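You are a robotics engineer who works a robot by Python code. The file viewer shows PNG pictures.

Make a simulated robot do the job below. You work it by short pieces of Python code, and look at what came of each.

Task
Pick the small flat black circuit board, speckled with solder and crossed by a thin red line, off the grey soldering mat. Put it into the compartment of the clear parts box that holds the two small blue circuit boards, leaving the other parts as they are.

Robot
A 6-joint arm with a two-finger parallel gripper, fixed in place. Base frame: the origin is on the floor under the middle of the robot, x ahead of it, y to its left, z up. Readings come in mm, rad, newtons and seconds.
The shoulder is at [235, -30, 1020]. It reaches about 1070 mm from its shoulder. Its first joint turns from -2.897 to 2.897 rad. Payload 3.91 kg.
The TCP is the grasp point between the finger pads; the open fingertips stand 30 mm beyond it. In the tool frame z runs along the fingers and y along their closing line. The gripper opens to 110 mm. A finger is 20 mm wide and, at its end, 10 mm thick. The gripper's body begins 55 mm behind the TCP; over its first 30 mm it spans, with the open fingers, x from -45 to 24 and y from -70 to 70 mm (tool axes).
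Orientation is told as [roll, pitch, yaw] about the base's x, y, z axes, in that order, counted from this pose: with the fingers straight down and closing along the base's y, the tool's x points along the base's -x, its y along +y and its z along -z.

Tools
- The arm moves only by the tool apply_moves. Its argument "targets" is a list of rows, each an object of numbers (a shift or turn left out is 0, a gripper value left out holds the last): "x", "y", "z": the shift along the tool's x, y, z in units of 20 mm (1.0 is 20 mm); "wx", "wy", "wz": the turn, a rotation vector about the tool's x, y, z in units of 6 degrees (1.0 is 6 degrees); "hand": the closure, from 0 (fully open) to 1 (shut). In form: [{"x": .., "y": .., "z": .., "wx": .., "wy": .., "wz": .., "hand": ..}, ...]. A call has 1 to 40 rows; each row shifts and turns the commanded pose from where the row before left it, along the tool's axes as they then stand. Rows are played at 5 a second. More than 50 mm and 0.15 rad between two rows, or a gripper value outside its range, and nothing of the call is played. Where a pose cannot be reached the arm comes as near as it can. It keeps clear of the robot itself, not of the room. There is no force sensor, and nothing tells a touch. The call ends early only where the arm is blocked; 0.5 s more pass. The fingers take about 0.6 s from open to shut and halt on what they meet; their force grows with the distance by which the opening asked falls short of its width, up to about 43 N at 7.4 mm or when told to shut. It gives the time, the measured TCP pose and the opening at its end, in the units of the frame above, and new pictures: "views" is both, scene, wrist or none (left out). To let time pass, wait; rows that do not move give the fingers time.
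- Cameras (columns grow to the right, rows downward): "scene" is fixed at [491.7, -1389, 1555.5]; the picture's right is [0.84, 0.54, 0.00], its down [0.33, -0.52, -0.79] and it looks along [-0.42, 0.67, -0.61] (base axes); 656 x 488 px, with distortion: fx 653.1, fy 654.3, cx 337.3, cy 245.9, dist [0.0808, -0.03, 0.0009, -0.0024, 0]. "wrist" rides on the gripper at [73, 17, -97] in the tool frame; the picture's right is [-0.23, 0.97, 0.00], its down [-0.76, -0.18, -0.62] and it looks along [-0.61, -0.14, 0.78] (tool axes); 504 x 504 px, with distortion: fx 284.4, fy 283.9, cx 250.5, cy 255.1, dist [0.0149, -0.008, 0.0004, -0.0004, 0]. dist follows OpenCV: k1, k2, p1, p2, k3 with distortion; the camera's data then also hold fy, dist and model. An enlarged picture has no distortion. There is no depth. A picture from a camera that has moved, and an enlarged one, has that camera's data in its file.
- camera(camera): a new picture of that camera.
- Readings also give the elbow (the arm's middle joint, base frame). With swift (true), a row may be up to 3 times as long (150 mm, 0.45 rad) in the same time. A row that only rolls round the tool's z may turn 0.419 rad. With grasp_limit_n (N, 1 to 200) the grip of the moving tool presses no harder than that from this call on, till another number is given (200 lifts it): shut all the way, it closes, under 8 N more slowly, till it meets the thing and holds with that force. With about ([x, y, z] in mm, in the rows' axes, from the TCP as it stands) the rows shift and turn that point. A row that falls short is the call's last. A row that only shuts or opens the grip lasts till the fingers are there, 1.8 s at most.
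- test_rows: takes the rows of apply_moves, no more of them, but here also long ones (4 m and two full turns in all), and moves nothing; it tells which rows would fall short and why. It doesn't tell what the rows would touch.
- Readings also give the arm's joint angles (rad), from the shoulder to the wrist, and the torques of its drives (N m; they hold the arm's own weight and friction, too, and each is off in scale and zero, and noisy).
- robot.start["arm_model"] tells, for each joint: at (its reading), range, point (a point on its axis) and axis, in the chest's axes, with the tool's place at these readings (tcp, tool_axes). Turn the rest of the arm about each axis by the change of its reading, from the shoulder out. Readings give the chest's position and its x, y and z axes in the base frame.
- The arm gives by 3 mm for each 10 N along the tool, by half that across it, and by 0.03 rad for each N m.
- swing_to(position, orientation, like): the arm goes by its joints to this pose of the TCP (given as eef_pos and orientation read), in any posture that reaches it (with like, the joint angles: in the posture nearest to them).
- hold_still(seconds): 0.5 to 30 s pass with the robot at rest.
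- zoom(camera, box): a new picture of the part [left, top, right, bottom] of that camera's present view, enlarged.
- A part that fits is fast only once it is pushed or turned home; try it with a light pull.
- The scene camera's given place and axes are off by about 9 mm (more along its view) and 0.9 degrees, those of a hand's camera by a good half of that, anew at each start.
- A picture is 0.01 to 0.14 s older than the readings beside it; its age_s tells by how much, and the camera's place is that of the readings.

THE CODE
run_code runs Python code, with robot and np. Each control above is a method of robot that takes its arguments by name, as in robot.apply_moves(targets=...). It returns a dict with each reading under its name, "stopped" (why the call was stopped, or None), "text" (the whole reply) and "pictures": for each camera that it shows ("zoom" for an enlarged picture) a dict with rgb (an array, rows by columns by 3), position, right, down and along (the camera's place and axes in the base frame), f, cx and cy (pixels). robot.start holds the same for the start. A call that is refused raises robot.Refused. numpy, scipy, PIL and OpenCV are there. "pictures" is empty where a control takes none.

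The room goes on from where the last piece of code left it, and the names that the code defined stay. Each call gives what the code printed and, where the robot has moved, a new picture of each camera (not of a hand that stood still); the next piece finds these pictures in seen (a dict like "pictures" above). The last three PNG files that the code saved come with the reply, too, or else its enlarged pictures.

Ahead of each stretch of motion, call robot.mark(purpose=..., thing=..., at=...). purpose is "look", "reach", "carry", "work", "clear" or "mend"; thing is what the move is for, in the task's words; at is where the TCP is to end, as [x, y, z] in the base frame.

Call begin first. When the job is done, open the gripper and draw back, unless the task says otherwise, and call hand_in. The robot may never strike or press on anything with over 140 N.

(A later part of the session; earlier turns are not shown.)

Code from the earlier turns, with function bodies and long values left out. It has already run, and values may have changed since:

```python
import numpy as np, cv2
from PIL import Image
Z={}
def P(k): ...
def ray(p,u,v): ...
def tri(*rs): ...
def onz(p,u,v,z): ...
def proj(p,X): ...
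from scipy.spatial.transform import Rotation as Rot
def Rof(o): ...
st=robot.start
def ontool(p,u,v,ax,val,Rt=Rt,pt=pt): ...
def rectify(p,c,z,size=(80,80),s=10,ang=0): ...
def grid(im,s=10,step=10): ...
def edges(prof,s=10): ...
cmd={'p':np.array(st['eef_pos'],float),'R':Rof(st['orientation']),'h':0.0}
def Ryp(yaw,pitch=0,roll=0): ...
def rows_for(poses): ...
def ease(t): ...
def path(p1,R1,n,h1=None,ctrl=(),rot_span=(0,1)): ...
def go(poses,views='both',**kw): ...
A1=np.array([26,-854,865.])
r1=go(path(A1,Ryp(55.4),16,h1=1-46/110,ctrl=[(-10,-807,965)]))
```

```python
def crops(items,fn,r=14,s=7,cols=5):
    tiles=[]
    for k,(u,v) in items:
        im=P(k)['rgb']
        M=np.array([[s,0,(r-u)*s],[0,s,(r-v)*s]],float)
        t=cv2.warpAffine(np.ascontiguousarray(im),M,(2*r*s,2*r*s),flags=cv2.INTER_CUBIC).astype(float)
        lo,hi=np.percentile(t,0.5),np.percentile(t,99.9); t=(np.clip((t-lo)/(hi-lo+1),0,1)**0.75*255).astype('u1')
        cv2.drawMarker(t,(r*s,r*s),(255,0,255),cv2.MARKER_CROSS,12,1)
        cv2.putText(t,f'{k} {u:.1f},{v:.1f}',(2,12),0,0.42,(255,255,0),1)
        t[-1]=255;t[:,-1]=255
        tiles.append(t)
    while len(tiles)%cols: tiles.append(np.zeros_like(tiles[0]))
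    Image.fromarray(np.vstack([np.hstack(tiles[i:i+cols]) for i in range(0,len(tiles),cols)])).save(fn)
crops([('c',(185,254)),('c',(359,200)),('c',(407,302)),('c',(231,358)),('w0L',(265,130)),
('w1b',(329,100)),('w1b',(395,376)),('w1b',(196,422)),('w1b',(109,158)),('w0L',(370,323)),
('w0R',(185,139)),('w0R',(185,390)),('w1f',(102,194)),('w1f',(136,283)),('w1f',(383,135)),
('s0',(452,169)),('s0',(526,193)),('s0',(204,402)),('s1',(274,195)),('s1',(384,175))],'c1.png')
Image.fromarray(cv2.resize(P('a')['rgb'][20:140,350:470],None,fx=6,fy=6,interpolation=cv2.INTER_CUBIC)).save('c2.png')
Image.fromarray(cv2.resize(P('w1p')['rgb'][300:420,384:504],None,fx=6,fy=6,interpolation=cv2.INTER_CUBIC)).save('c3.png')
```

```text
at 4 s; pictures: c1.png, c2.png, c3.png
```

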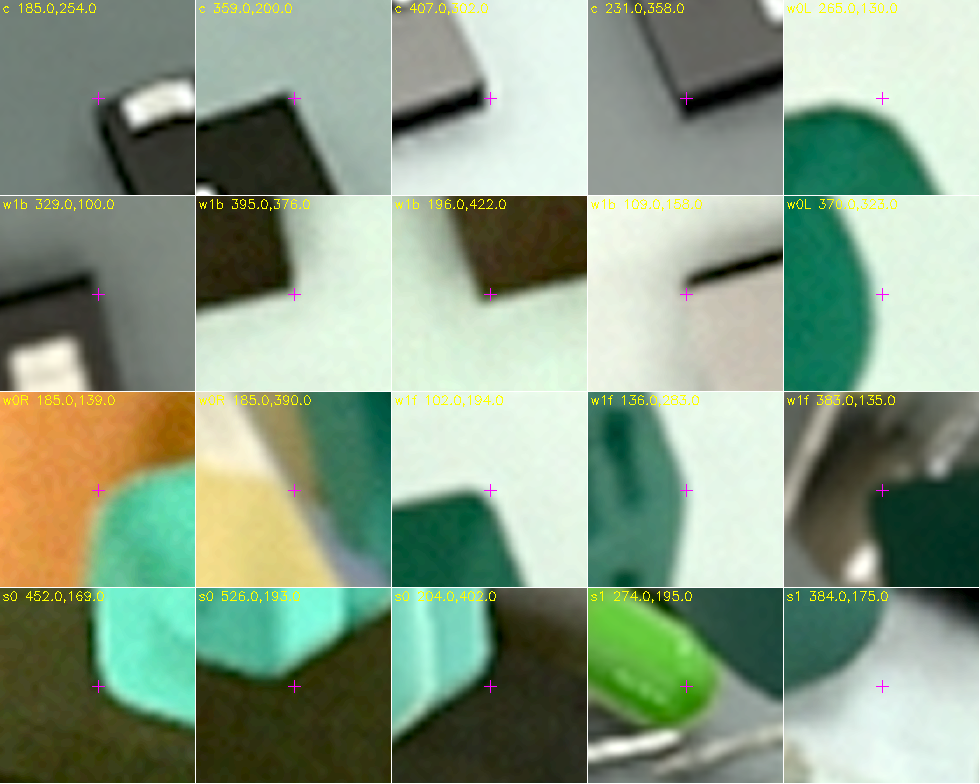

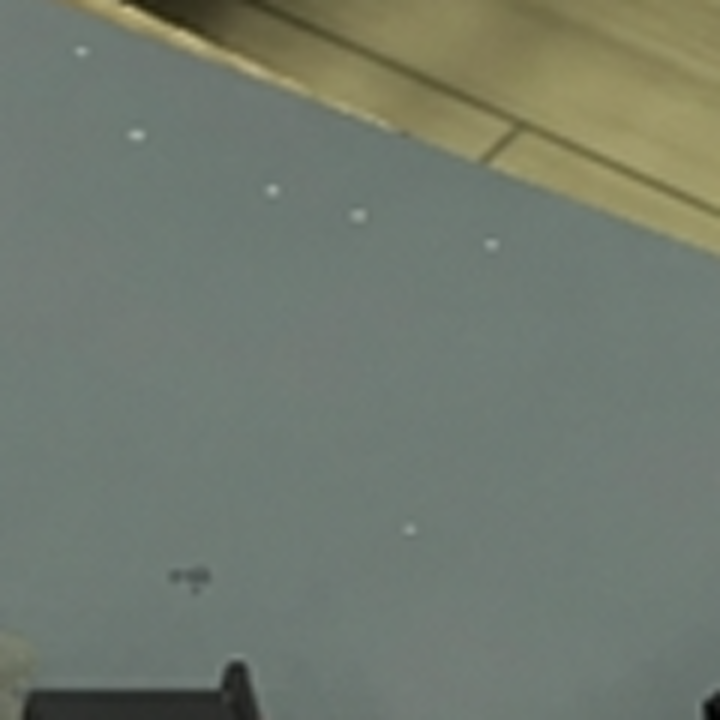

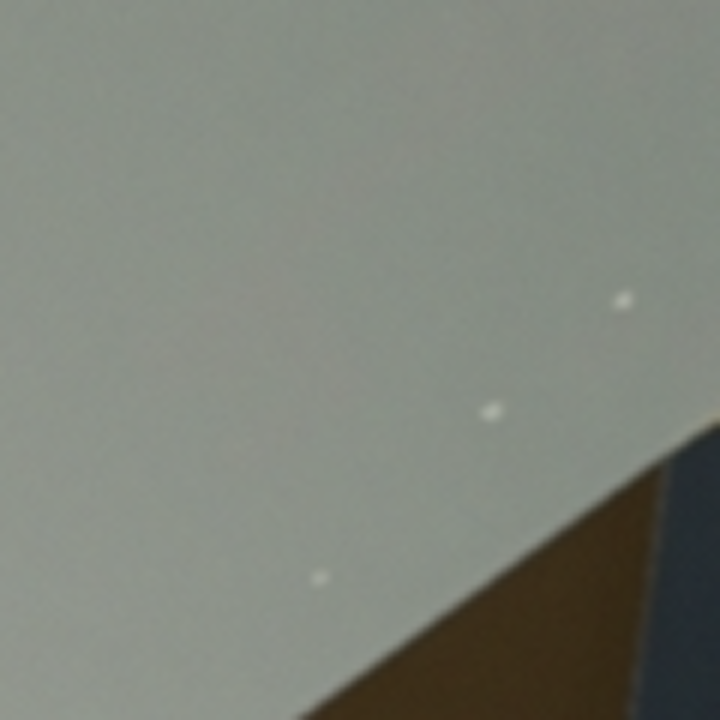

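```python
from scipy.optimize import least_squares
POSE={0:st,1:r1}
KP={}  # zoom key -> (camera, pose idx)
for k in 'abcdefhjmn': KP[k]=('s',0)
for k in ['g','i','k','l','w0L','w0R']: KP[k]=('w',0)
KP['s0']=('s',0); KP['s1']=('s',1)
for k in ['w1b','w1f','w1x','w1y','w1p']: KP[k]=('w',1)
OBS={ # name: [(key,u,v,sigma px)]
'b0':[('c',186,253.8,1),('w1b',328,99,1)],
'b1':[('c',358.3,199.5,1),('w1b',394.6,375.7,1)],
'b2':[('c',406.3,299.7,1),('w1b',195,422.8,1)],
'b3':[('c',230.8,357.2,1),('w1b',109,157.3,1)],
'k1':[('a',363.1,27.9,.5),('w0L',309,141,1)],
'k2':[('a',372.3,42,.5),('w0L',305,191,1)],
'k3':[('a',395,51.3,.5),('w0L',339,248,1),('w1p',487.4,349.6,.5)],
'k4':[('a',409.3,55.5,.5),('w0L',362,278,1),('w1p',465.4,368.1,.5)],
'k5':[('a',431.4,60.3,.5),('w0L',401,320,1),('w1p',436.9,395.9,.5)],
'tc':[('h',329,48,2),('i',274,63,2)],
'sol':[('h',236,358,1),('g',9,196,1)],
'x41':[('b',142,316,1.2),('w1x',170,271,1.2)],
'x42':[('b',209,348,1.2),('w1x',131,339,1.2)],
'x43':[('b',276,382,1.2),('w1x',97,398,1.2)],
'x44':[('b',346,419,1.2),('w1x',68,449,1.2)],
'x31':[('b',199,241,1.2),('w1x',335,353,1.2)],
'x32':[('b',263,272,1.2),('w1x',285,411,1.2)],
'x33':[('b',330,304,1.2),('w1x',243,461,1.2)],
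}
# finger inner-face tip corners: key,u,v,sx,sy,sigma
FO=[('w0L',265,130,1,-1,2),('w0L',371,324,-1,-1,2),('w0R',184.5,138,1,1,2),('w1f',101,193.5,1,-1,1),('w1f',136.3,283,-1,-1,1.5),('w1f',381,135,1,1,1),
    ('s0',452,171,1,1,1.5),('s0',524,193,-1,1,1.5),('s0',204.5,400,-1,-1,2)]
FLAT=[(['b0','b1','b2','b3'],0.1),(['k1','k2','k3','k4','k5'],0.2),(['x41','x42','x43','x44','x31','x32','x33'],0.5)]
def truepose(i,par):
    r=POSE[i]; d=par['pose'][i]
    return np.array(r['eef_pos'])+d[:3], Rot.from_rotvec(d[3:]).as_matrix()@Rof(r['orientation'])
def fixcam(p,kind,i,par):
    q=dict(p); A=np.array([p['right'],p['down'],p['along']]).T
    if kind=='s':
        q['position']=p['position']+par['s'][:3]; A=Rot.from_rotvec(par['s'][3:]).as_matrix()@A
    else:
        r=POSE[i]; Rr=Rof(r['orientation']); pr=np.array(r['eef_pos']); pt_,Rt_=truepose(i,par)
        q['position']=pt_+Rt_@(Rr.T@(p['position']-pr)+par['w'][:3]); A=Rt_@Rot.from_rotvec(par['w'][3:]).as_matrix()@Rr.T@A
    q['right'],q['down'],q['along']=A.T
    return q
def C(k,par=None): return fixcam(P(k),*KP[k],par or PAR)
def solve(verbose=True):
    names=list(OBS); ids=sorted(POSE)
    X0=[tri(*[ray(P(k),u,v) for k,u,v,s in OBS[n]])[0] for n in names]
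    def unpack(x):
        par={'s':x[:6],'w':x[6:12],'f':x[12:15],'pose':{i:x[15+6*j:21+6*j] for j,i in enumerate(ids)}}
        par['X']=dict(zip(names,x[15+6*len(ids):].reshape(-1,3))); return par
    def res(x,show=False):
        par=unpack(x); cams={k:C(k,par) for k in {o[0] for n in names for o in OBS[n]}|{o[0] for o in FO}}; out=[]
        for n in names:
            for k,u,v,s in OBS[n]:
                e=proj(cams[k],par['X'][n])-[u,v]; out+=list(e/s)
                if show and np.abs(e).max()>1.5*s: print(n,k,e)
        for k,u,v,sx,sy,s in FO:
            i=KP[k][1]; p_,R_=truepose(i,par); f=par['f']
            e=proj(cams[k],p_+R_@[sx*(10+f[0]),sy*(POSE[i]['gripper_width']/2+f[1]),30+f[2]])-[u,v]; out+=list(e/s)
            if show: print('finger',k,sx,sy,e)
        for g,s in FLAT:
            z=np.array([par['X'][n][2] for n in g]); out+=list((z-z.mean())/s)
        out+=list(par['s'][:3]/7)+list(par['s'][3:]/0.012)+list(par['w'][:3]/4)+list(par['w'][3:]/0.008)+list(par['f']/[0.7,0.5,0.3])
        for i in ids: out+=list(par['pose'][i][:3]/0.3)+list(par['pose'][i][3:]/0.0015)
        return np.array(out)
    x0=np.r_[np.zeros(15+6*len(ids)),np.ravel(X0)]
    s=least_squares(res,x0,x_scale='jac',loss='soft_l1',f_scale=2); par=unpack(s.x)
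    sd=unpack(np.sqrt(np.diag(np.linalg.inv(s.jac.T@s.jac))))
    if verbose:
        res(s.x,True); print('cost',s.cost,len(s.fun)-len(s.x))
        print('scene',par['s'][:3],np.degrees(par['s'][3:]),'wrist',par['w'][:3],np.degrees(par['w'][3:]),'f',par['f'])
        for i in ids: print('pose',i,par['pose'][i][:3],np.degrees(par['pose'][i][3:]))
        for n in names: print(n,par['X'][n],sd['X'][n])
    return par
PAR=solve()
def board():
    B=np.array([PAR['X'][f'b{i}'] for i in range(4)]); e=(B[1]-B[0]+B[2]-B[3])/2; f=(B[0]-B[3]+B[1]-B[2])/2
    print('board',B.mean(0),np.linalg.norm(e),np.linalg.norm(f),np.degrees(np.arctan2(e[1],e[0])),np.degrees(np.arctan2(f[1],f[0]))-90)
board()
```

```text
finger w0L 1 -1 [-3.32  2.46]
finger w0L -1 -1 [-2.84  3.87]
finger w0R 1 1 [-6.77  7.03]
finger w1f 1 -1 [ 3.88 -4.6 ]
finger w1f -1 -1 [ 3.94 -2.7 ]
finger w1f 1 1 [ 4.   -5.32]
finger s0 1 1 [ 0.59 -0.22]
finger s0 -1 1 [-0.4  -0.06]
finger s0 -1 -1 [-0.88  0.64]
cost 48.02042320798583 58
scene [ 2.37 -3.36  5.03] [-0.23 -0.33  0.29] wrist [ 5.86  1.15 -6.58] [ 0.17 -0.24  0.06] f [-0.26  0.71  0.04]
pose 0 [ 0.08  0.05 -0.05] [ 0.02 -0.01  0.04]
pose 1 [-0.08 -0.05  0.04] [0.01 0.03 0.02]
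b0 [   9.12 -870.23  753.33] [0.54 0.46 1.2 ]
b1 [  29.12 -840.34  753.32] [0.55 0.48 1.19]
b2 [  52.28 -855.85  753.31] [0.61 0.48 1.19]
b3 [  32.3  -885.76  753.3 ] [0.58 0.48 1.19]
k1 [-108.33 -710.55  752.95] [0.68 0.69 1.03]
k2 [ -96.87 -716.92  752.9 ] [0.69 0.7  1.04]
k3 [ -81.51 -716.24  752.92] [0.68 0.71 1.04]
k4 [ -72.78 -714.76  752.91] [0.67 0.71 1.05]
k5 [ -60.1  -711.16  752.95] [0.65 0.71 1.07]
tc [-317.25 -700.28  749.03] [0.94 1.03 1.44]
sol [-183.15 -906.31  753.31] [0.9  0.96 1.3 ]
x41 [ 163.56 -924.19  791.12] [1.12 0.63 1.18]
x42 [ 202.31 -923.02  791.18] [1.23 0.67 1.18]
x43 [ 240.8  -922.11  791.4 ] [1.34 0.72 1.2 ]
x44 [ 279.71 -921.25  791.29] [1.44 0.77 1.22]
x31 [ 161.73 -868.67  790.96] [1.03 0.64 1.2 ]
x32 [ 201.04 -868.19  791.28] [1.14 0.69 1.21]
x33 [ 240.3  -867.26  791.38] [1.25 0.74 1.23]
board [  30.7  -863.04  753.31] 35.97034126207727 27.886942319796844 56.234396296206185 56.183794081432694
at 4 s; pictures: none, as the robot has not moved
```

```python
np.set_printoptions(precision=4,suppress=True)
for k in ['g','w0L','w0R','w1b','w1f']:
    r=POSE[KP[k][1]]; p=P(k); Rr=Rof(r['orientation'])
    print(k,Rr.T@(p['position']-r['eef_pos']),Rr.T@p['right'],Rr.T@p['along'],p['f'],p['cx'],p['cy'],Z[k].get('eef_pos'),Z[k].get('orientation'))
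print(Z['w1f']['text'])
p=P('w1f'); print(p['position'],p['right'],p['down'],p['along'])
np.set_printoptions(precision=2,suppress=True)
```

```text
g [ 73.2111  18.5232 -96.2353] [-0.2267  0.9739  0.0013] [-0.6069 -0.1423  0.7819] 717.2 628.9 315.1 None None
w0L [ 73.2111  18.5232 -96.2353] [-0.2267  0.9739  0.0013] [-0.6069 -0.1423  0.7819] 2046.5 1008.8 360.5 None None
w0R [ 73.2111  18.5232 -96.2353] [-0.2267  0.9739  0.0013] [-0.6069 -0.1423  0.7819] 2046.5 -570.3 684.4 None None
w1b [ 72.2794  17.1364 -95.9946] [-0.2283  0.9736 -0.0005] [-0.6077 -0.1422  0.7813] 1687.0 328.7 848.5 None None
w1f [ 72.2794  17.1364 -95.9946] [-0.2283  0.9736 -0.0005] [-0.6077 -0.1422  0.7813] 895.3 253.3 330.9 None None
3.15 times; it has an f, cx and cy of its own
[ -30.7 -903.5  961.6] [-0.6696  0.7427 -0.0061] [0.5765 0.5249 0.6261] [ 0.4683  0.4156 -0.7797]
at 4 s; pictures: none, as the robot has not moved
```

```python
M0p=np.array([72.7,17.5,-96.4]); _r=np.array([-0.2275,0.9738,0]); _a=np.array([-0.6073,-0.1422,0.7816]); _a/=np.linalg.norm(_a); _r-=_a*(_r@_a); _r/=np.linalg.norm(_r)
M0R=np.array([_r,np.cross(_a,_r),_a]).T
def fixcam(p,kind,i,par):
    q=dict(p); A=np.array([p['right'],p['down'],p['along']]).T
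    if kind=='s':
        q['position']=p['position']+par['s'][:3]; A=Rot.from_rotvec(par['s'][3:]).as_matrix()@A
    else:
        pt_,Rt_=truepose(i,par)
        q['position']=pt_+Rt_@(M0p+par['w'][:3]); A=Rt_@Rot.from_rotvec(par['w'][3:]).as_matrix()@M0R
    q['right'],q['down'],q['along']=A.T
    return q
SP,SC=0.6,0.6
def solve(verbose=True):
    names=list(OBS); ids=sorted(POSE)
    X0=[tri(*[ray(P(k),u,v) for k,u,v,s in OBS[n]])[0] for n in names]
    def unpack(x):
        par={'s':x[:6],'w':x[6:12],'f':x[12:15],'pose':{i:x[15+6*j:21+6*j] for j,i in enumerate(ids)}}
        par['X']=dict(zip(names,x[15+6*len(ids):].reshape(-1,3))); return par
    def res(x,show=False):
        par=unpack(x); cams={k:C(k,par) for k in {o[0] for n in names for o in OBS[n]}|{o[0] for o in FO}}; out=[]
        for n in names:
            for k,u,v,s in OBS[n]:
                e=proj(cams[k],par['X'][n])-[u,v]; out+=list(e/s)
                if show and np.abs(e).max()>1.5*s: print(n,k,e)
        for k,u,v,sx,sy,s in FO:
            i=KP[k][1]; p_,R_=truepose(i,par); f=par['f']
            e=proj(cams[k],p_+R_@[sx*(10+f[0]),sy*(POSE[i]['gripper_width']/2+f[1]),30+f[2]])-[u,v]; out+=list(e/s)
            if show: print('finger',k,sx,sy,e)
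        for g,s in FLAT:
            z=np.array([par['X'][n][2] for n in g]); out+=list((z-z.mean())/s)
        out+=list(par['s'][:3]/7)+list(par['s'][3:]/0.012)+list(par['w'][:3]/4)+list(par['w'][3:]/0.008)+list(par['f']/[0.7,0.5,0.3])
        for i in ids:
            out+=list(par['pose'][i][:3]/SP)+list(par['pose'][i][3:]/0.002)
            p_,R_=truepose(i,par); w=POSE[i]['pictures']['wrist']
            out+=list((p_+R_@M0p-w['position'])/SC)+list(Rot.from_matrix(R_@M0R@np.array([w['right'],w['down'],w['along']])).as_rotvec()/0.002)
        return np.array(out)
    x0=np.r_[np.zeros(15+6*len(ids)),np.ravel(X0)]
    s=least_squares(res,x0,x_scale='jac',loss='soft_l1',f_scale=2); par=unpack(s.x)
    sd=unpack(np.sqrt(np.diag(np.linalg.inv(s.jac.T@s.jac))))
    if verbose:
        res(s.x,True); print('cost',s.cost,len(s.fun)-len(s.x))
        print('scene',par['s'][:3],np.degrees(par['s'][3:]),'wrist',par['w'][:3],np.degrees(par['w'][3:]),'f',par['f'])
        for i in ids: print('pose',i,par['pose'][i][:3],np.degrees(par['pose'][i][3:]))
        for n in names: print(n,par['X'][n],sd['X'][n])
    return par
PAR=solve(); board()
```

```text
finger w0L 1 -1 [-0.26  0.08]
finger w0L -1 -1 [-0.74  0.65]
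finger w0R 1 1 [-0.01 -0.12]
finger w1f 1 -1 [ 0.81 -0.1 ]
finger w1f -1 -1 [0.49 0.53]
finger w1f 1 1 [-0.37 -0.41]
finger s0 1 1 [ 1.02 -0.03]
finger s0 -1 1 [-0.64 -0.13]
finger s0 -1 -1 [-0.84  0.21]
cost 9.548753221391255 70
scene [ 1.2  -3.75  4.39] [-0.23 -0.29  0.23] wrist [ 5.58  1.25 -6.61] [ 0.02 -0.05  0.05] f [-0.36  0.72  0.04]
pose 0 [-0.28  0.47 -0.16] [-0.04  0.02  0.02]
pose 1 [ 0.28  0.12 -0.13] [ 0.04  0.01 -0.03]
b0 [   8.17 -870.21  753.14] [0.57 0.52 1.16]
b1 [  28.17 -840.32  753.12] [0.59 0.52 1.16]
b2 [  51.31 -855.85  753.11] [0.64 0.53 1.16]
b3 [  31.35 -885.75  753.11] [0.61 0.54 1.16]
k1 [-109.41 -709.97  752.32] [0.69 0.71 1.02]
k2 [ -97.97 -716.33  752.26] [0.69 0.72 1.03]
k3 [ -82.68 -715.63  752.28] [0.69 0.73 1.03]
k4 [ -73.93 -714.16  752.26] [0.68 0.73 1.04]
k5 [ -61.23 -710.58  752.28] [0.66 0.73 1.05]
tc [-318.11 -699.67  748.84] [0.93 0.99 1.45]
sol [-184.47 -905.51  752.53] [0.88 0.95 1.26]
x41 [ 162.61 -924.14  790.64] [1.1  0.71 1.15]
x42 [ 201.26 -922.96  790.64] [1.21 0.75 1.16]
x43 [ 239.67 -922.04  790.79] [1.31 0.79 1.17]
x44 [ 278.52 -921.17  790.6 ] [1.41 0.84 1.2 ]
x31 [ 160.75 -868.63  790.45] [1.02 0.68 1.18]
x32 [ 199.98 -868.15  790.71] [1.14 0.73 1.19]
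x33 [ 239.17 -867.22  790.73] [1.25 0.78 1.21]
board [  29.75 -863.03  753.12] 35.95531828580263 27.891418372464813 56.246698682959114 56.141491435696935
at 4 s; pictures: none, as the robot has not moved
```

```python
robot.mark(purpose='reach',thing='small flat black circuit board',at=[29.8,-863.0,782])
r2=go(path([30.0,-863.0,794],Ryp(56.3),7,h1=1-42/110,ctrl=[(30,-863,835)]))
Z['w2b']=robot.zoom(camera='wrist',box=[185,160,315,290])
Z['s2']=robot.zoom(camera='scene',box=[235,343,315,403])
Z['w2p']=robot.zoom(camera='wrist',box=[280,60,504,284])
```

```text
clock: 5.9
eef_pos: [31.3, -862.2, 793.7]
orientation: [0.001, -0.001, 0.982]
gripper_width: 46.1
joint angles: [1.81, 1.375, 0.0, 0.44, 0.0, 1.328, -2.793]
joint torques: [-0.35, -43.55, 3.55, -13.5, -0.5, -0.21, 0.12]
elbow: [130.7, -448.9, 1061.9]
joints allow a turn about the tool's z of: [5.76, -0.175]
chest position: [235.6, -0.9, 1019.9]
chest axes: [[1.0, 0.0, -0.0001], [0.0, 1.0, 0.0002], [0.0001, -0.0002, 1.0]]
err pos [ 1.3  0.8 -0.3] err rot deg [ 0.08  0.02 -0.04]
at 6 s; pictures: scene, wrist, 031_zoom.png, 032_zoom.png, 033_zoom.png
```

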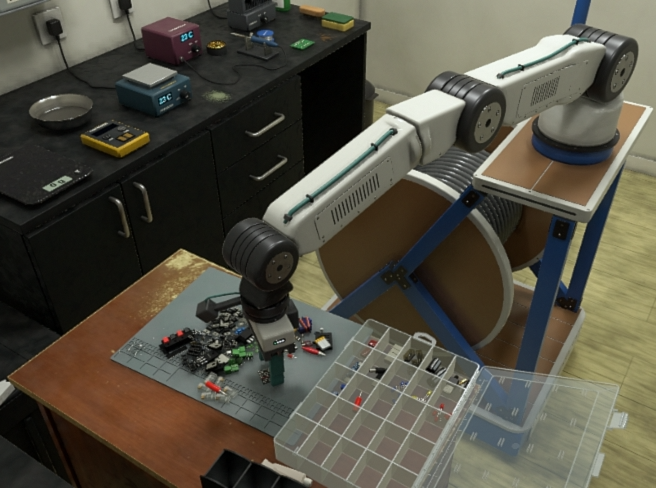

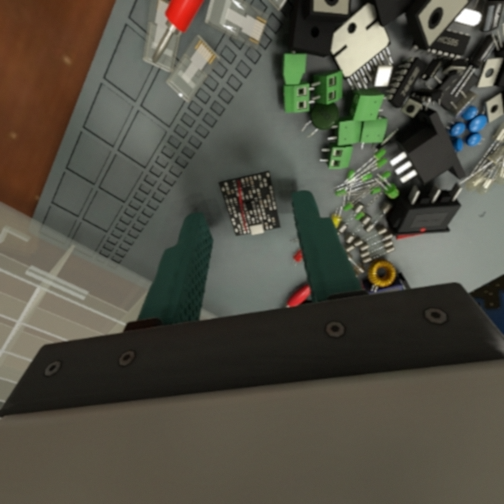

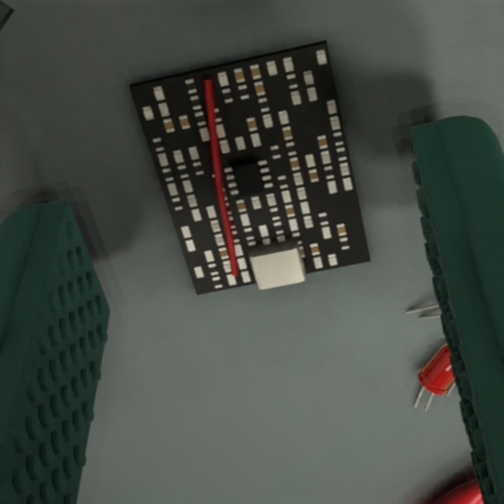

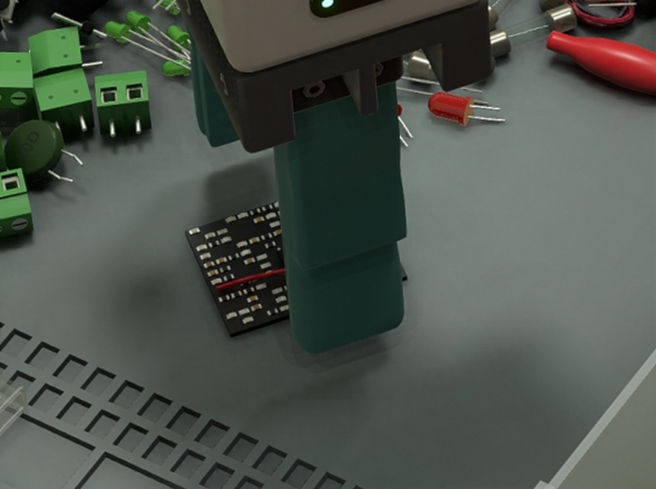

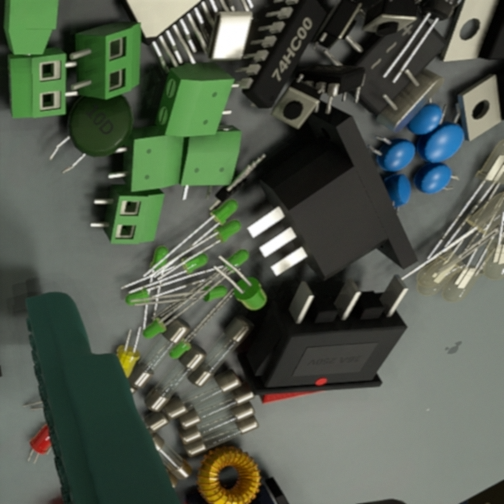

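```python
POSE[2]=r2; KP['w2b']=('w',2); KP['w2p']=('w',2); KP['s2']=('s',2)
crops([('w2b',(326,44)),('w2b',(370,262)),('w2b',(197,294)),('w2b',(130,87)),('w2b',(68,202)),
('w2b',(109,311)),('w2b',(411,127)),('s2',(212,147)),('w2p',(321,381)),('w1p',(265,340)),('w2p',(454,348)),('w1p',(365,320)),('a',(382,116)),('a',(391,151)),('w2p',(429,409))],'c1.png')
```

```text
at 6 s; pictures: c1.png
```

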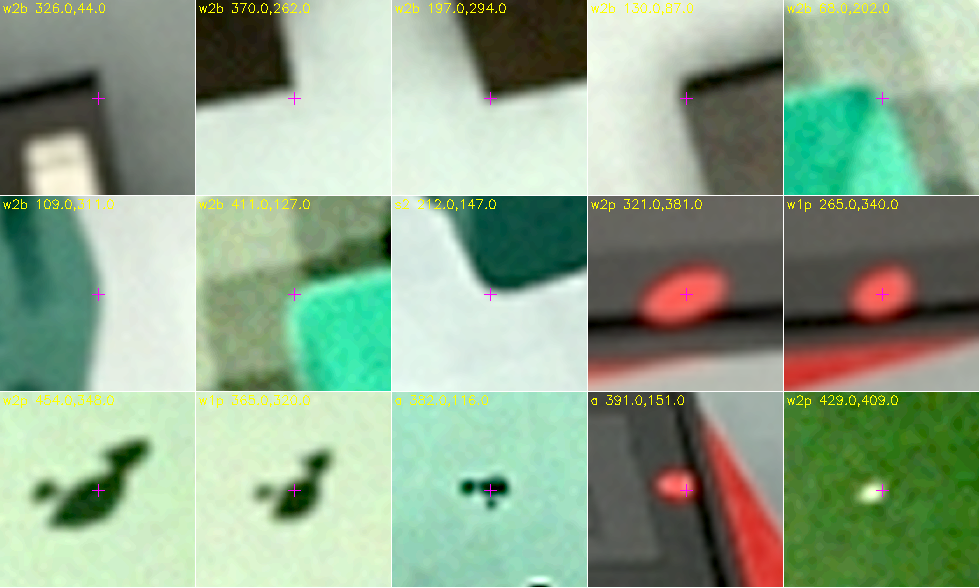

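```python
OBS['b0'].append(('w2b',326,42.8,.7)); OBS['b1'].append(('w2b',369.8,260.7,.7)); OBS['b2'].append(('w2b',196.8,294.2,.7)); OBS['b3'].append(('w2b',129.5,86,.7))
OBS['dot']=[('w2p',320.6,381.2,.5),('w1p',264.8,339.9,.5),('a',389.7,150.3,.5)]
OBS['mk']=[('w2p',446.3,348.1,.5),('w1p',360.7,320.3,.5),('a',382,117.9,.5)]
OBS['mk2']=[('w2p',458.1,342.9,.5),('w1p',368.4,315.9,.5),('a',378.9,115.7,.5)]
FLAT[1]=(['k1','k2','k3','k4','k5'],0.2)
FO+= [('w2b',67,200,1,-1,1),('w2b',109.6,310,-1,-1,1.5),('w2b',409.5,126.5,1,1,1),('s2',211.5,147.5,1,1,1.5)]
PAR=solve(); board()
def intool(X,i):
    p_,R_=truepose(i,PAR); return R_.T@(np.array(X)-p_)
for i in range(4): print(intool(PAR['X'][f'b{i}'],2))
print('mat',intool(PAR['X']['mk'],2))
```

```text
finger w0L 1 -1 [-0.72  0.26]
finger w0L -1 -1 [-1.06  0.64]
finger w0R 1 1 [-0.78 -0.25]
finger w1f 1 -1 [ 0.62 -0.07]
finger w1f -1 -1 [0.34 0.48]
finger w1f 1 1 [-0.67 -0.42]
finger s0 1 1 [0.9  0.02]
finger s0 -1 1 [-0.71  0.  ]
finger s0 -1 -1 [-0.96  0.04]
finger w2b 1 -1 [ 0.11 -0.69]
finger w2b -1 -1 [0.62 0.14]
finger w2b 1 1 [0.64 0.38]
finger s2 1 1 [ 0.71 -0.64]
cost 12.642561426503448 101
scene [ 0.25 -3.96  3.83] [-0.17 -0.34  0.22] wrist [ 5.75  1.26 -6.52] [-0.   -0.13  0.05] f [-0.36  0.71  0.04]
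pose 0 [-0.24  0.55 -0.18] [-0.03  0.02  0.02]
pose 1 [ 0.45  0.34 -0.22] [ 0.05 -0.01 -0.03]
pose 2 [-0.01 -0.26  0.48] [-0.04  0.02  0.01]
b0 [   8.39 -869.89  753.23] [0.37 0.37 0.63]
b1 [  28.37 -839.97  753.23] [0.38 0.37 0.63]
b2 [  51.47 -855.46  753.22] [0.41 0.38 0.63]
b3 [  31.46 -885.39  753.19] [0.39 0.38 0.63]
k1 [-109.12 -709.68  752.48] [0.55 0.62 0.76]
k2 [ -97.69 -716.05  752.42] [0.55 0.62 0.76]
k3 [ -82.4  -715.35  752.45] [0.54 0.63 0.76]
k4 [ -73.65 -713.88  752.44] [0.52 0.63 0.77]
k5 [ -60.95 -710.3   752.46] [0.51 0.64 0.78]
tc [-317.75 -699.33  748.77] [0.79 0.93 1.37]
sol [-184.15 -905.14  752.47] [0.74 0.77 1.03]
x41 [ 162.6  -923.81  790.78] [0.76 0.55 0.77]
x42 [ 201.24 -922.64  790.79] [0.8  0.58 0.77]
x43 [ 239.64 -921.72  790.96] [0.87 0.63 0.8 ]
x44 [ 278.47 -920.86  790.78] [0.93 0.67 0.82]
x31 [ 160.79 -868.34  790.62] [0.71 0.57 0.78]
x32 [ 200.01 -867.87  790.89] [0.78 0.6  0.79]
x33 [ 239.18 -866.94  790.93] [0.85 0.65 0.82]
dot [ -28.83 -789.    766.39] [0.38 0.49 0.73]
mk [ -56.14 -761.29  752.5 ] [0.45 0.61 0.83]
mk2 [ -58.85 -760.58  752.34] [0.46 0.62 0.84]
board [  29.92 -862.68  753.22] 35.9875515887714 27.804421405817237 56.248991908641386 56.12135801773232
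[18.9  14.88 40.96]
[-17.07  14.87  40.98]
[-17.01 -12.94  40.96]
[ 18.99 -12.92  40.98]
mat [-35.59 128.84  41.82]
at 6 s; pictures: none, as the robot has not moved
```

```python
r3=go(path([29.3,-863.1,781.4],Ryp(56.3),5))
Z['w3b']=robot.zoom(camera='wrist',box=[185,160,315,290])
Z['s3']=robot.zoom(camera='scene',box=[245,355,305,400])
```

```text
clock: 7.2
eef_pos: [29.9, -862.9, 783.2]
orientation: [0.001, -0.001, 0.983]
gripper_width: 42.0
joint angles: [1.812, 1.401, 0.0, 0.414, 0.0, 1.326, -2.794]
joint torques: [0.09, -42.18, 2.82, -11.47, -0.64, -0.55, 0.08]
elbow: [135.1, -445.4, 1050.9]
joints allow a turn about the tool's z of: [5.76, -0.175]
chest position: [235.6, -0.8, 1019.9]
chest axes: [[1.0, 0.0, -0.0001], [0.0, 1.0, 0.0001], [0.0001, -0.0001, 1.0]]
err pos [0.6 0.2 1.8] err rot deg [0.08 0.02 0.02]
at 7 s; pictures: scene, wrist, 036_zoom.png, 037_zoom.png
```

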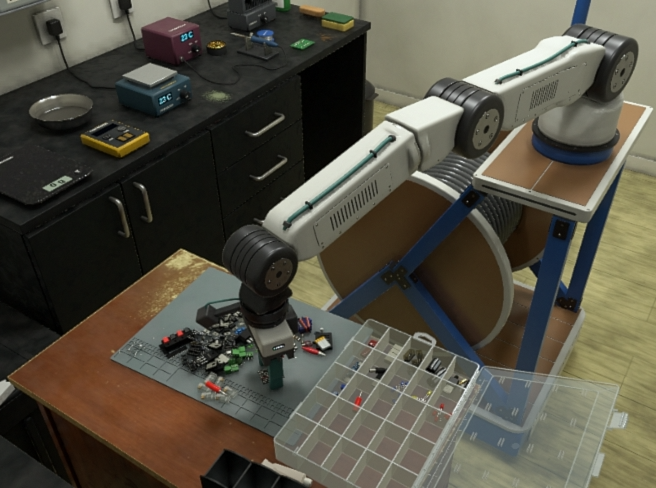

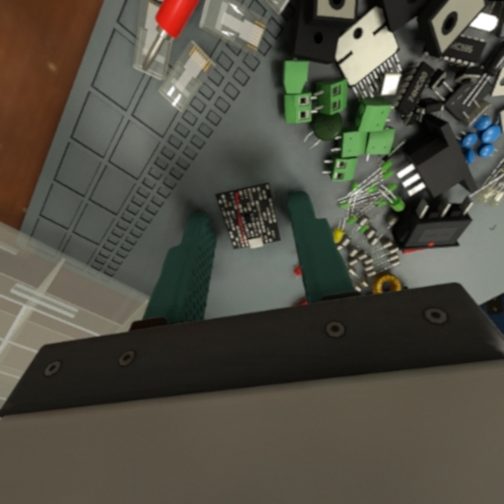

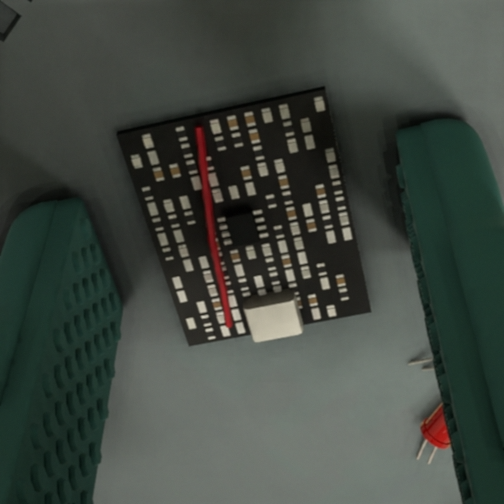

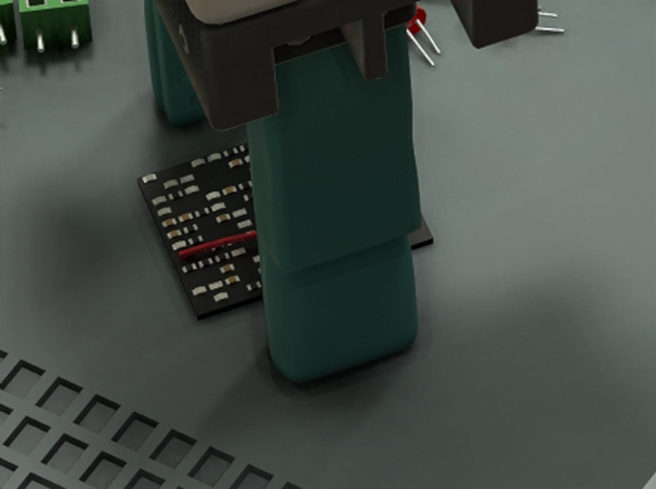

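```python
POSE[3]=r3; KP['w3b']=('w',3); KP['s3']=('s',3)
crops([('w3b',(325,89)),('w3b',(370,311)),('w3b',(189,346)),('w3b',(117,135)),('w3b',(81,198)),
('w3b',(123,308)),('w3b',(396,130)),('s3',(172,127)),('s3',(138,179)),('s3',(198,316))],'c1.png')
```

```text
at 7 s; pictures: c1.png
```

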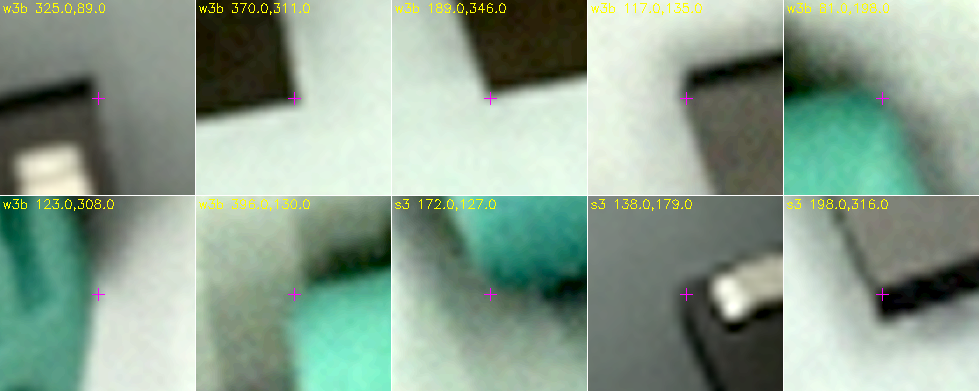

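```python
OBS['b0'].append(('w3b',324.3,88.5,.7)); OBS['b1'].append(('w3b',370.8,311.6,.7)); OBS['b2'].append(('w3b',188.8,345.7,.7)); OBS['b3'].append(('w3b',116.7,133.8,.7))
OBS['b0'].append(('s3',138,177.7,1)); OBS['b3'].append(('s3',197.7,315.5,1))
FO+= [('w3b',80.5,196.5,1,-1,1),('w3b',122.5,306,-1,-1,2),('w3b',394.5,129.5,1,1,1),('s3',171.5,127,1,1,2)]
PAR=solve(False); board()
for i in range(4): print(intool(PAR['X'][f'b{i}'],3))
print('mat',intool(PAR['X']['mk'],3), PAR['pose'][3], PAR['f'])
```

```text
board [  30.1  -862.54  753.27] 36.01446398417656 27.826568693216675 56.272390362719634 56.14951697635857
[17.68 13.84 29.46]
[-18.33  13.85  29.45]
[-18.27 -13.99  29.43]
[ 17.75 -13.97  29.49]
mat [-36.81 127.81  30.25] [-0.    0.13 -0.47 -0.    0.   -0.  ] [-0.37  0.72  0.04]
at 7 s; pictures: none, as the robot has not moved
```

```python
q=np.array([29.3,-863.1,780.8])
r4=go([(q,cmd['R'],None),(q,cmd['R'],1.0)],grasp_limit_n=15)
Z['w4b']=robot.zoom(camera='wrist',box=[185,160,315,290])
Z['s4']=robot.zoom(camera='scene',box=[245,355,305,400])
```

```text
clock: 9.1
eef_pos: [29.5, -863.0, 783.2]
orientation: [0.001, -0.001, 0.983]
gripper_width: 27.2
joint angles: [1.813, 1.401, 0.0, 0.414, 0.0, 1.326, -2.794]
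joint torques: [-0.65, -40.58, 3.1, -10.86, -0.48, -0.44, 0.06]
elbow: [135.1, -445.4, 1050.9]
joints allow a turn about the tool's z of: [5.76, -0.175]
chest position: [235.6, -0.8, 1019.9]
chest axes: [[1.0, 0.0, -0.0001], [0.0, 1.0, 0.0001], [0.0001, -0.0001, 1.0]]
err pos [0.2 0.1 2.4] err rot deg [0.08 0.02 0.02]
at 9 s; pictures: scene, wrist, 040_zoom.png, 041_zoom.png
```

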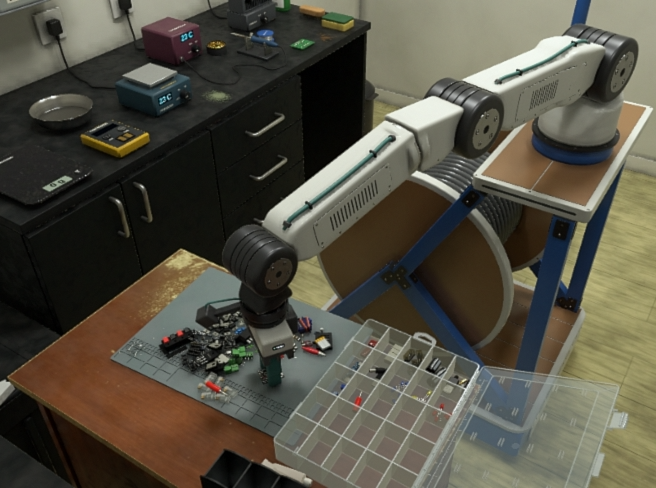

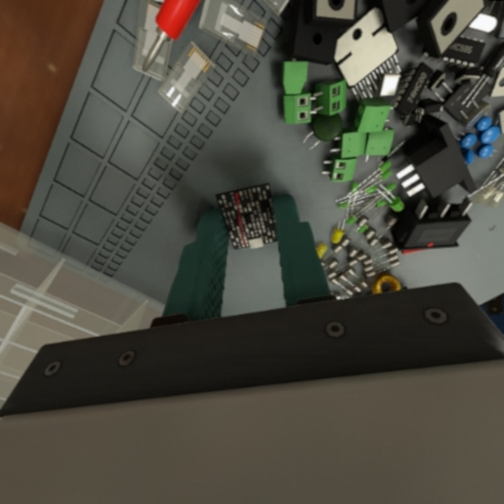

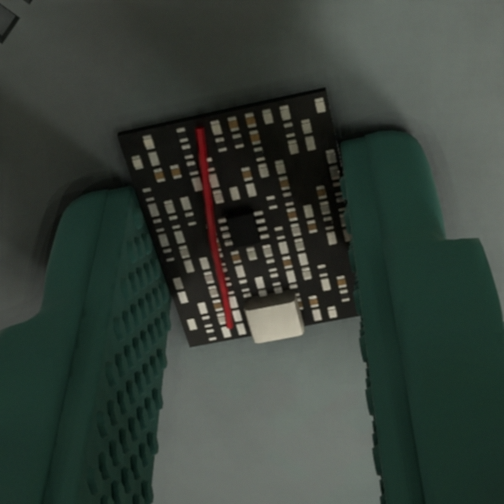

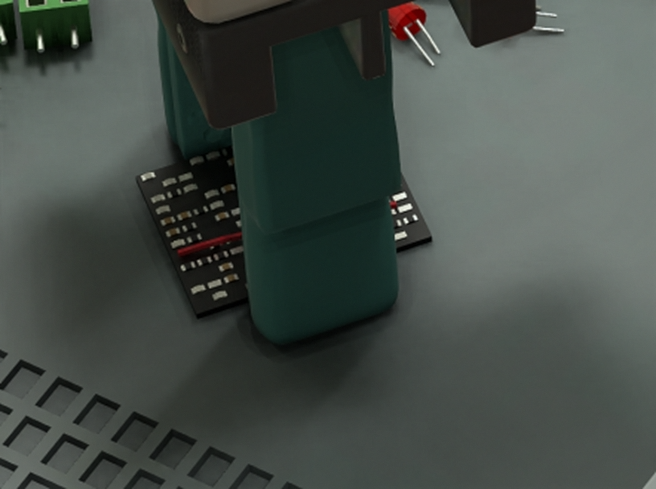

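```python
POSE[4]=r4; KP['w4b']=('w',4); KP['s4']=('s',4)
for uv in [(67,76),(92,69),(120,67),(135,72),(165,110),(190,143),(225,148),(245,150),(275,185),(305,222)]:
    p_,R_=truepose(0,PAR); print('R',uv,ontool(C('l'),*uv,0,9,R_,p_))
p_,R_=truepose(4,PAR)
for uv in [(340,141),(365,135),(395,131),(412,137),(428,170),(443,238),(476,239),(490,265),(504,330)]:
    print('R4',uv,ontool(C('w4b'),*uv,0,9,R_,p_))
for uv in [(130,186),(105,191),(78,196),(62,215),(50,262),(41,312),(0,332)]:
    print('L4',uv,ontool(C('w4b'),*uv,0,9,R_,p_))
zr=790.7
cc=np.array([onz(C('d'),*uv,zr) for uv in [(286,60),(413,114),(309,257),(176,198)]]); print(cc,cc.mean(0))
def rimfit(p,c,z,ang,fn=None,bands=((150,250),(560,650),(240,330),(480,560))):
    im=rectify(p,c,z,ang=ang)
    if fn: Image.fromarray(grid(im)).save(fn)
    g=im.astype(float).mean(2); f=lambda e,a,b:[(float(x),float(y)) for x,y in e if a<abs(x)<b]
    for a,b in bands[:2]: print('x',f(edges(g[a:b].mean(0)),15,23))
    for a,b in bands[2:]: print('y',[(-x,y) for x,y in f(edges(g[:,a:b].mean(1)),24,30)])
rimfit(C('m'),cc.mean(0),zr,1.5,'r1.png')
```

```text
R (67, 76) [ 9.   56.2  31.07]
R (92, 69) [ 9.   60.2  31.64]
R (120, 67) [ 9.   64.05 30.36]
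R (135, 72) [ 9.   65.43 27.75]
R (165, 110) [ 9.   65.21 14.81]
R (190, 143) [ 9.   64.93  5.06]
R (225, 148) [ 9.   68.24  2.25]
R (245, 150) [ 9.   70.16  0.9 ]
R (275, 185) [ 9.   69.94 -7.86]
R (305, 222) [  9.    69.58 -16.  ]
Traceback (most recent call last):
  File "code25", line 5, in <module>
    p_,R_=truepose(4,PAR)
          ~~~~~~~~^^^^^^^
  File "code15", line 34, in truepose
    r=POSE[i]; d=par['pose'][i]
                 ~~~~~~~~~~~^^^
KeyError: 4
at 9 s; pictures: none, as the robot has not moved
```

```python
PAR['pose'][4]=PAR['pose'][3].copy()
p_,R_=truepose(4,PAR)
for uv in [(340,141),(365,135),(395,131),(412,137),(428,170),(443,238),(476,239),(490,265),(504,330)]:
    print('R4',uv,ontool(C('w4b'),*uv,0,9,R_,p_))
for uv in [(130,186),(105,191),(78,196),(62,215),(50,262),(41,312),(0,332)]:
    print('L4',uv,ontool(C('w4b'),*uv,0,9,R_,p_))
zr=790.7
cc=np.array([onz(C('d'),*uv,zr) for uv in [(286,60),(413,114),(309,257),(176,198)]]); print(cc,cc.mean(0))
def rimfit(p,c,z,ang,fn=None,bands=((150,250),(560,650),(240,330),(480,560))):
    im=rectify(p,c,z,ang=ang)
    if fn: Image.fromarray(grid(im)).save(fn)
    g=im.astype(float).mean(2); f=lambda e,a,b:[(float(x),float(y)) for x,y in e if a<abs(x)<b]
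    for a,b in bands[:2]: print('x',f(edges(g[a:b].mean(0)),15,23))
    for a,b in bands[2:]: print('y',[(-x,y) for x,y in f(edges(g[:,a:b].mean(1)),24,30)])
rimfit(C('m'),cc.mean(0),zr,1.5,'r1.png')
for name,p,t,b in [('nearleft',C('e'),(50,171),(52,394)),('farleft',C('d'),(286,60),(283,157))]:
    Xb=onz(p,*t,zr); o,d=ray(p,*b)
    s=((Xb-o)[:2]@d[:2])/(d[:2]@d[:2]); print(name,Xb,o+s*d)
Image.fromarray(grid(rectify(C('m'),cc.mean(0),755.5,ang=1.5))).save('r3.png')
```

```text
R4 (340, 141) [ 9.   14.38 31.4 ]
R4 (365, 135) [ 9.   17.79 31.6 ]
R4 (395, 131) [ 9.   21.77 30.95]
R4 (412, 137) [ 9.   23.75 28.33]
R4 (428, 170) [ 9.   24.69 19.05]
R4 (443, 238) [ 9.   24.44  3.33]
R4 (476, 239) [ 9.   27.92  1.85]
R4 (490, 265) [ 9.   28.57 -3.62]
R4 (504, 330) [  9.    28.03 -15.12]
L4 (130, 186) [  9.   -15.    31.22]
L4 (105, 191) [  9.   -18.62  31.3 ]
L4 (78, 196) [  9.   -22.57  31.51]
L4 (62, 215) [  9.   -24.28  27.06]
L4 (50, 262) [  9.   -24.24  15.43]
L4 (41, 312) [  9.   -23.69   4.35]
L4 (0, 332) [  9.   -28.43   1.8 ]
[[ 119.29 -759.35  790.7 ]
 [ 156.68 -757.82  790.7 ]
 [ 159.09 -813.2   790.7 ]
 [ 120.94 -814.87  790.7 ]] [ 139.   -786.31  790.7 ]
x [(-21.6, 2.3), (-21.1, 3.1), (-20.2, -4.0), (-19.6, -10.4), (17.7, 23.2), (19.4, -17.2)]
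x [(-21.3, 9.8), (-19.4, -10.5), (15.3, -13.5), (16.4, 6.8), (17.4, -9.5), (17.9, 36.1), (19.7, -17.0)]
y [(28.4, 11.3), (26.7, -11.3), (-26.8, 11.4), (-28.5, -12.2)]
y [(28.6, 30.2), (26.9, -10.9), (-24.6, -8.8), (-25.3, 9.0), (-25.9, -2.0), (-26.7, 12.4), (-28.4, -11.6), (-29.6, -4.7)]
nearleft [ 120.84 -814.84  790.7 ] [ 121.08 -814.68  753.67]
farleft [ 119.29 -759.35  790.7 ] [ 119.2  -759.41  753.64]
at 9 s; pictures: r1.png, r3.png
```

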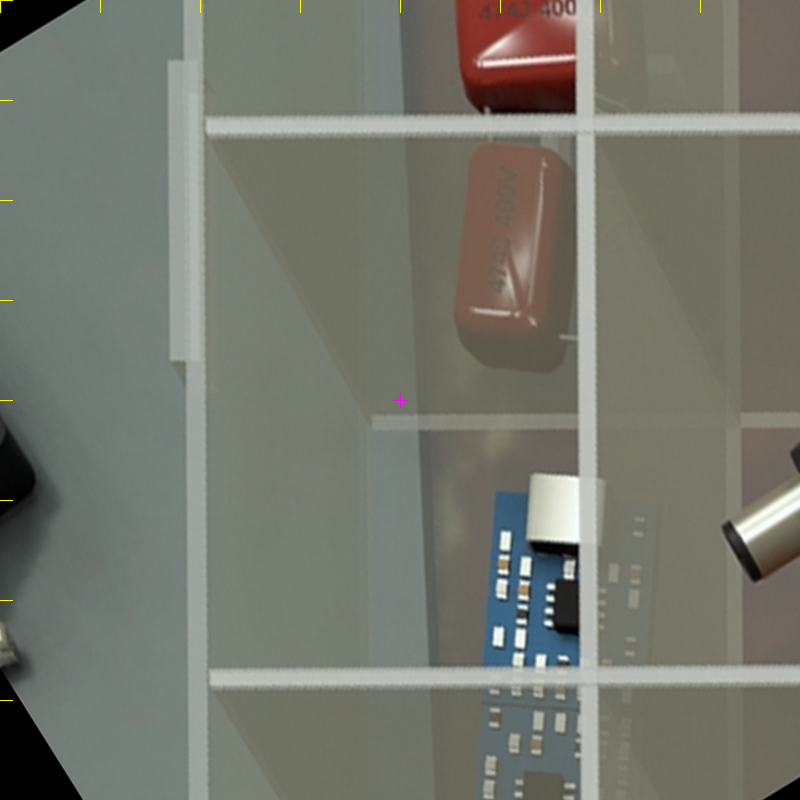

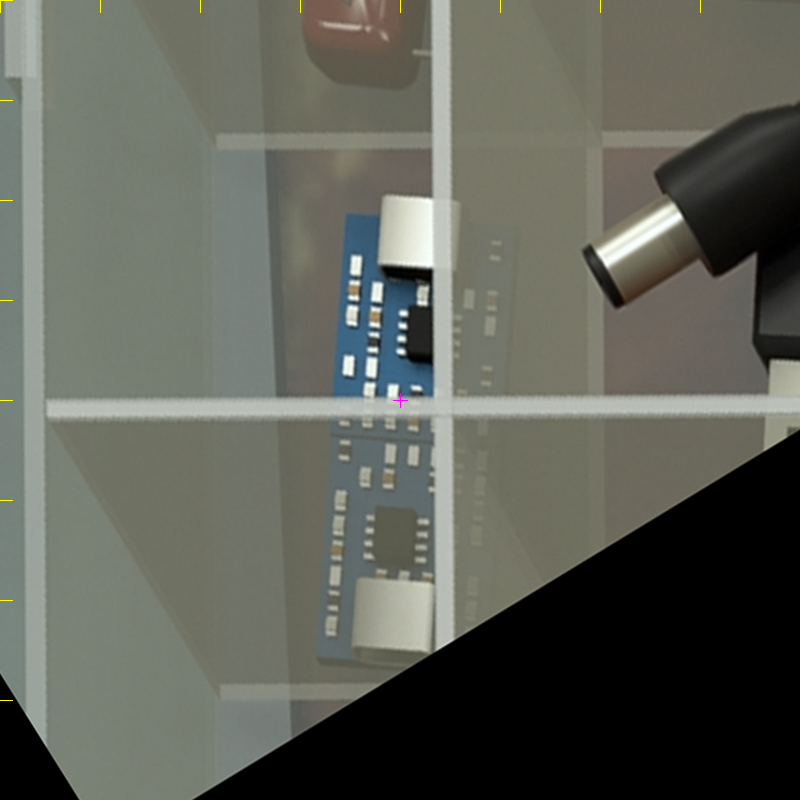

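```python
Rp=Ryp(1.85,-15)
Gt=np.array([-0.3,0,29.9])   # board centre in tool frame
CEN=np.array([138.15,-786.35])
def tcp_for(xy,z,R=Rp): return np.array([xy[0],xy[1],z])-R@Gt
end=tcp_for(CEN,804.5)
ps=path(end,Rp,18,ctrl=[(29.3,-863.1,850),(105,-803,868)],rot_span=(0.15,0.95))
for q,Q,h in ps:
    pts=np.array([q+Q@[a,b,31] for a,b in [(18,14),(18,-14),(-18,14),(-18,-14),(10,25),(10,-25),(-10,25),(-10,-25)]])
    print(q,'maxx %.0f minz %.0f'%(pts[:,0].max(),pts[:,2].min()))
print(robot.test_rows(targets=rows_for(ps))['text'])
robot.mark(purpose='carry',thing='small flat black circuit board',at=[float(v) for v in tcp_for(CEN,769)])
r5=go(ps)
Z['w5b']=robot.zoom(camera='wrist',box=[170,130,330,290])
Z['s5']=robot.zoom(camera='scene',box=[325,325,400,381])
```

```text
[  29.31 -863.09  782.37] maxx 56 minz 751
[  29.5  -862.94  786.92] maxx 56 minz 756
[  30.28 -862.32  794.02] maxx 57 minz 763
[  32.21 -860.8   802.98] maxx 59 minz 772
[  35.83 -857.94  812.97] maxx 62 minz 782
[  41.52 -853.45  823.08] maxx 68 minz 791
[  49.38 -847.28  832.42] maxx 76 minz 800
[  59.16 -839.64  840.25] maxx 85 minz 808
[  70.29 -831.    846.01] maxx 96 minz 813
[  81.99 -821.99  849.43] maxx 108 minz 816
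[  93.4  -813.28  850.49] maxx 120 minz 817
[ 103.77 -805.48  849.47] maxx 131 minz 815
[ 112.54 -798.98  846.86] maxx 139 minz 812
[ 119.43 -793.99  843.32] maxx 146 minz 809
[ 124.43 -790.46  839.57] maxx 151 minz 805
[ 127.72 -788.21  836.3 ] maxx 154 minz 802
[ 129.54 -786.99  834.09] maxx 155 minz 799
[ 130.13 -786.61  833.3 ] maxx 156 minz 799
every row is in reach
clock: 13.3
eef_pos: [130.0, -785.9, 832.3]
orientation: [0.0, -0.266, 0.035]
gripper_width: 27.2
joint angles: [1.775, 1.0, 0.0, 1.112, 0.286, 1.112, -1.95]
joint torques: [-0.83, -39.88, 3.22, -11.5, -0.05, -0.16, 0.08]
elbow: [158.1, -406.3, 1214.3]
joints allow a turn about the tool's z of: [4.887, -1.047]
chest position: [235.6, -0.9, 1019.9]
chest axes: [[1.0, 0.0, -0.0001], [0.0, 1.0, 0.0002], [0.0001, -0.0002, 1.0]]
err pos [-0.13  0.71 -1.  ] err rot deg [ 0.01 -0.24  0.16]
at 13 s; pictures: scene, wrist, 045_zoom.png, 046_zoom.png
```

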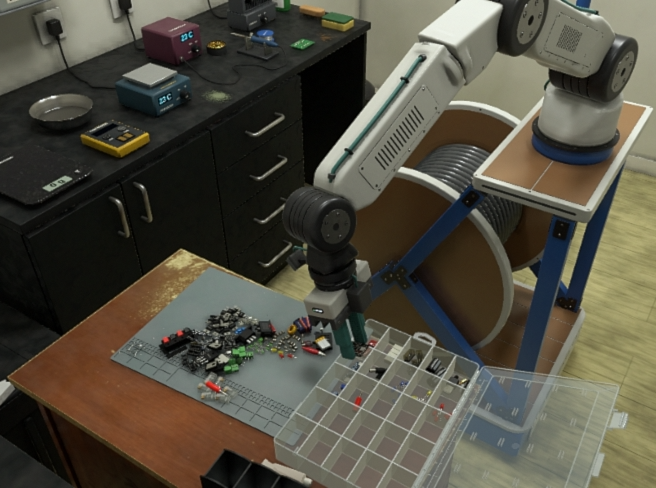

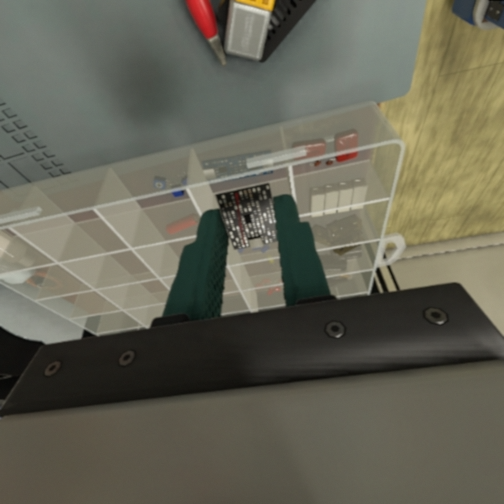

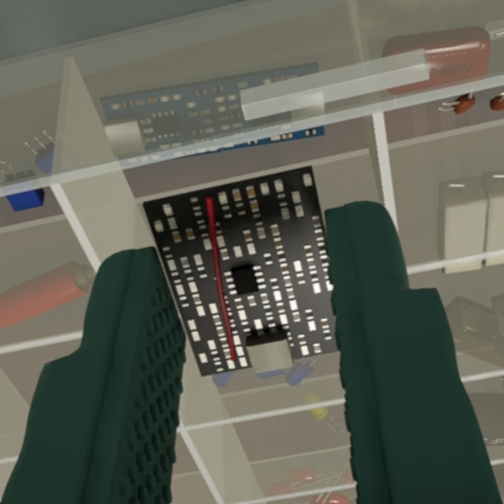

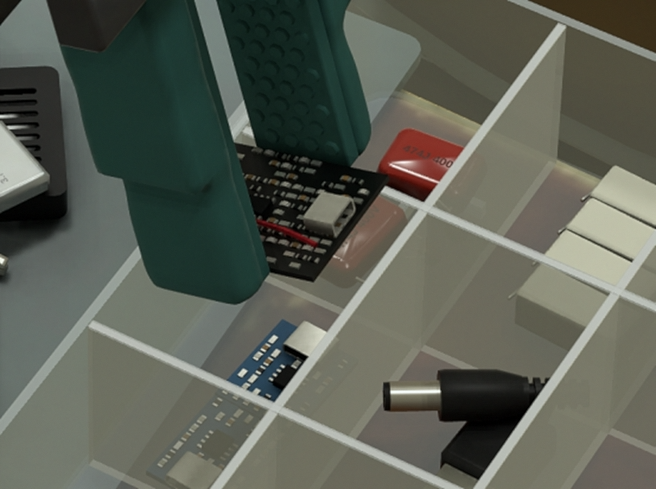

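```python
POSE[5]=r5; KP['w5b']=('w',5); KP['s5']=('s',5); PAR['pose'][5]=np.zeros(6)
Z['w5r']=robot.zoom(camera='wrist',box=[270,135,400,265]); KP['w5r']=('w',5)
Z['w5l']=robot.zoom(camera='wrist',box=[90,165,220,295]); KP['w5l']=('w',5)
crops([('w5b',(313,168)),('w5b',(143,205)),('w5b',(201,376)),('s5',(389,174)),('s5',(316,279)),
('w5b',(378,113)),('w5b',(56,184)),('s5',(93,325)),('s5',(275,407)),('s5',(423,208)),('s5',(616,293)),('m',(285,77)),('m',(111,296)),('m',(314,391)),('m',(483,164))],'c1.png')
Image.fromarray(P('w5r')['rgb']).save('c2.png');Image.fromarray(P('w5l')['rgb']).save('c3.png')
```

```text
at 13 s; pictures: c1.png, c2.png, c3.png
```

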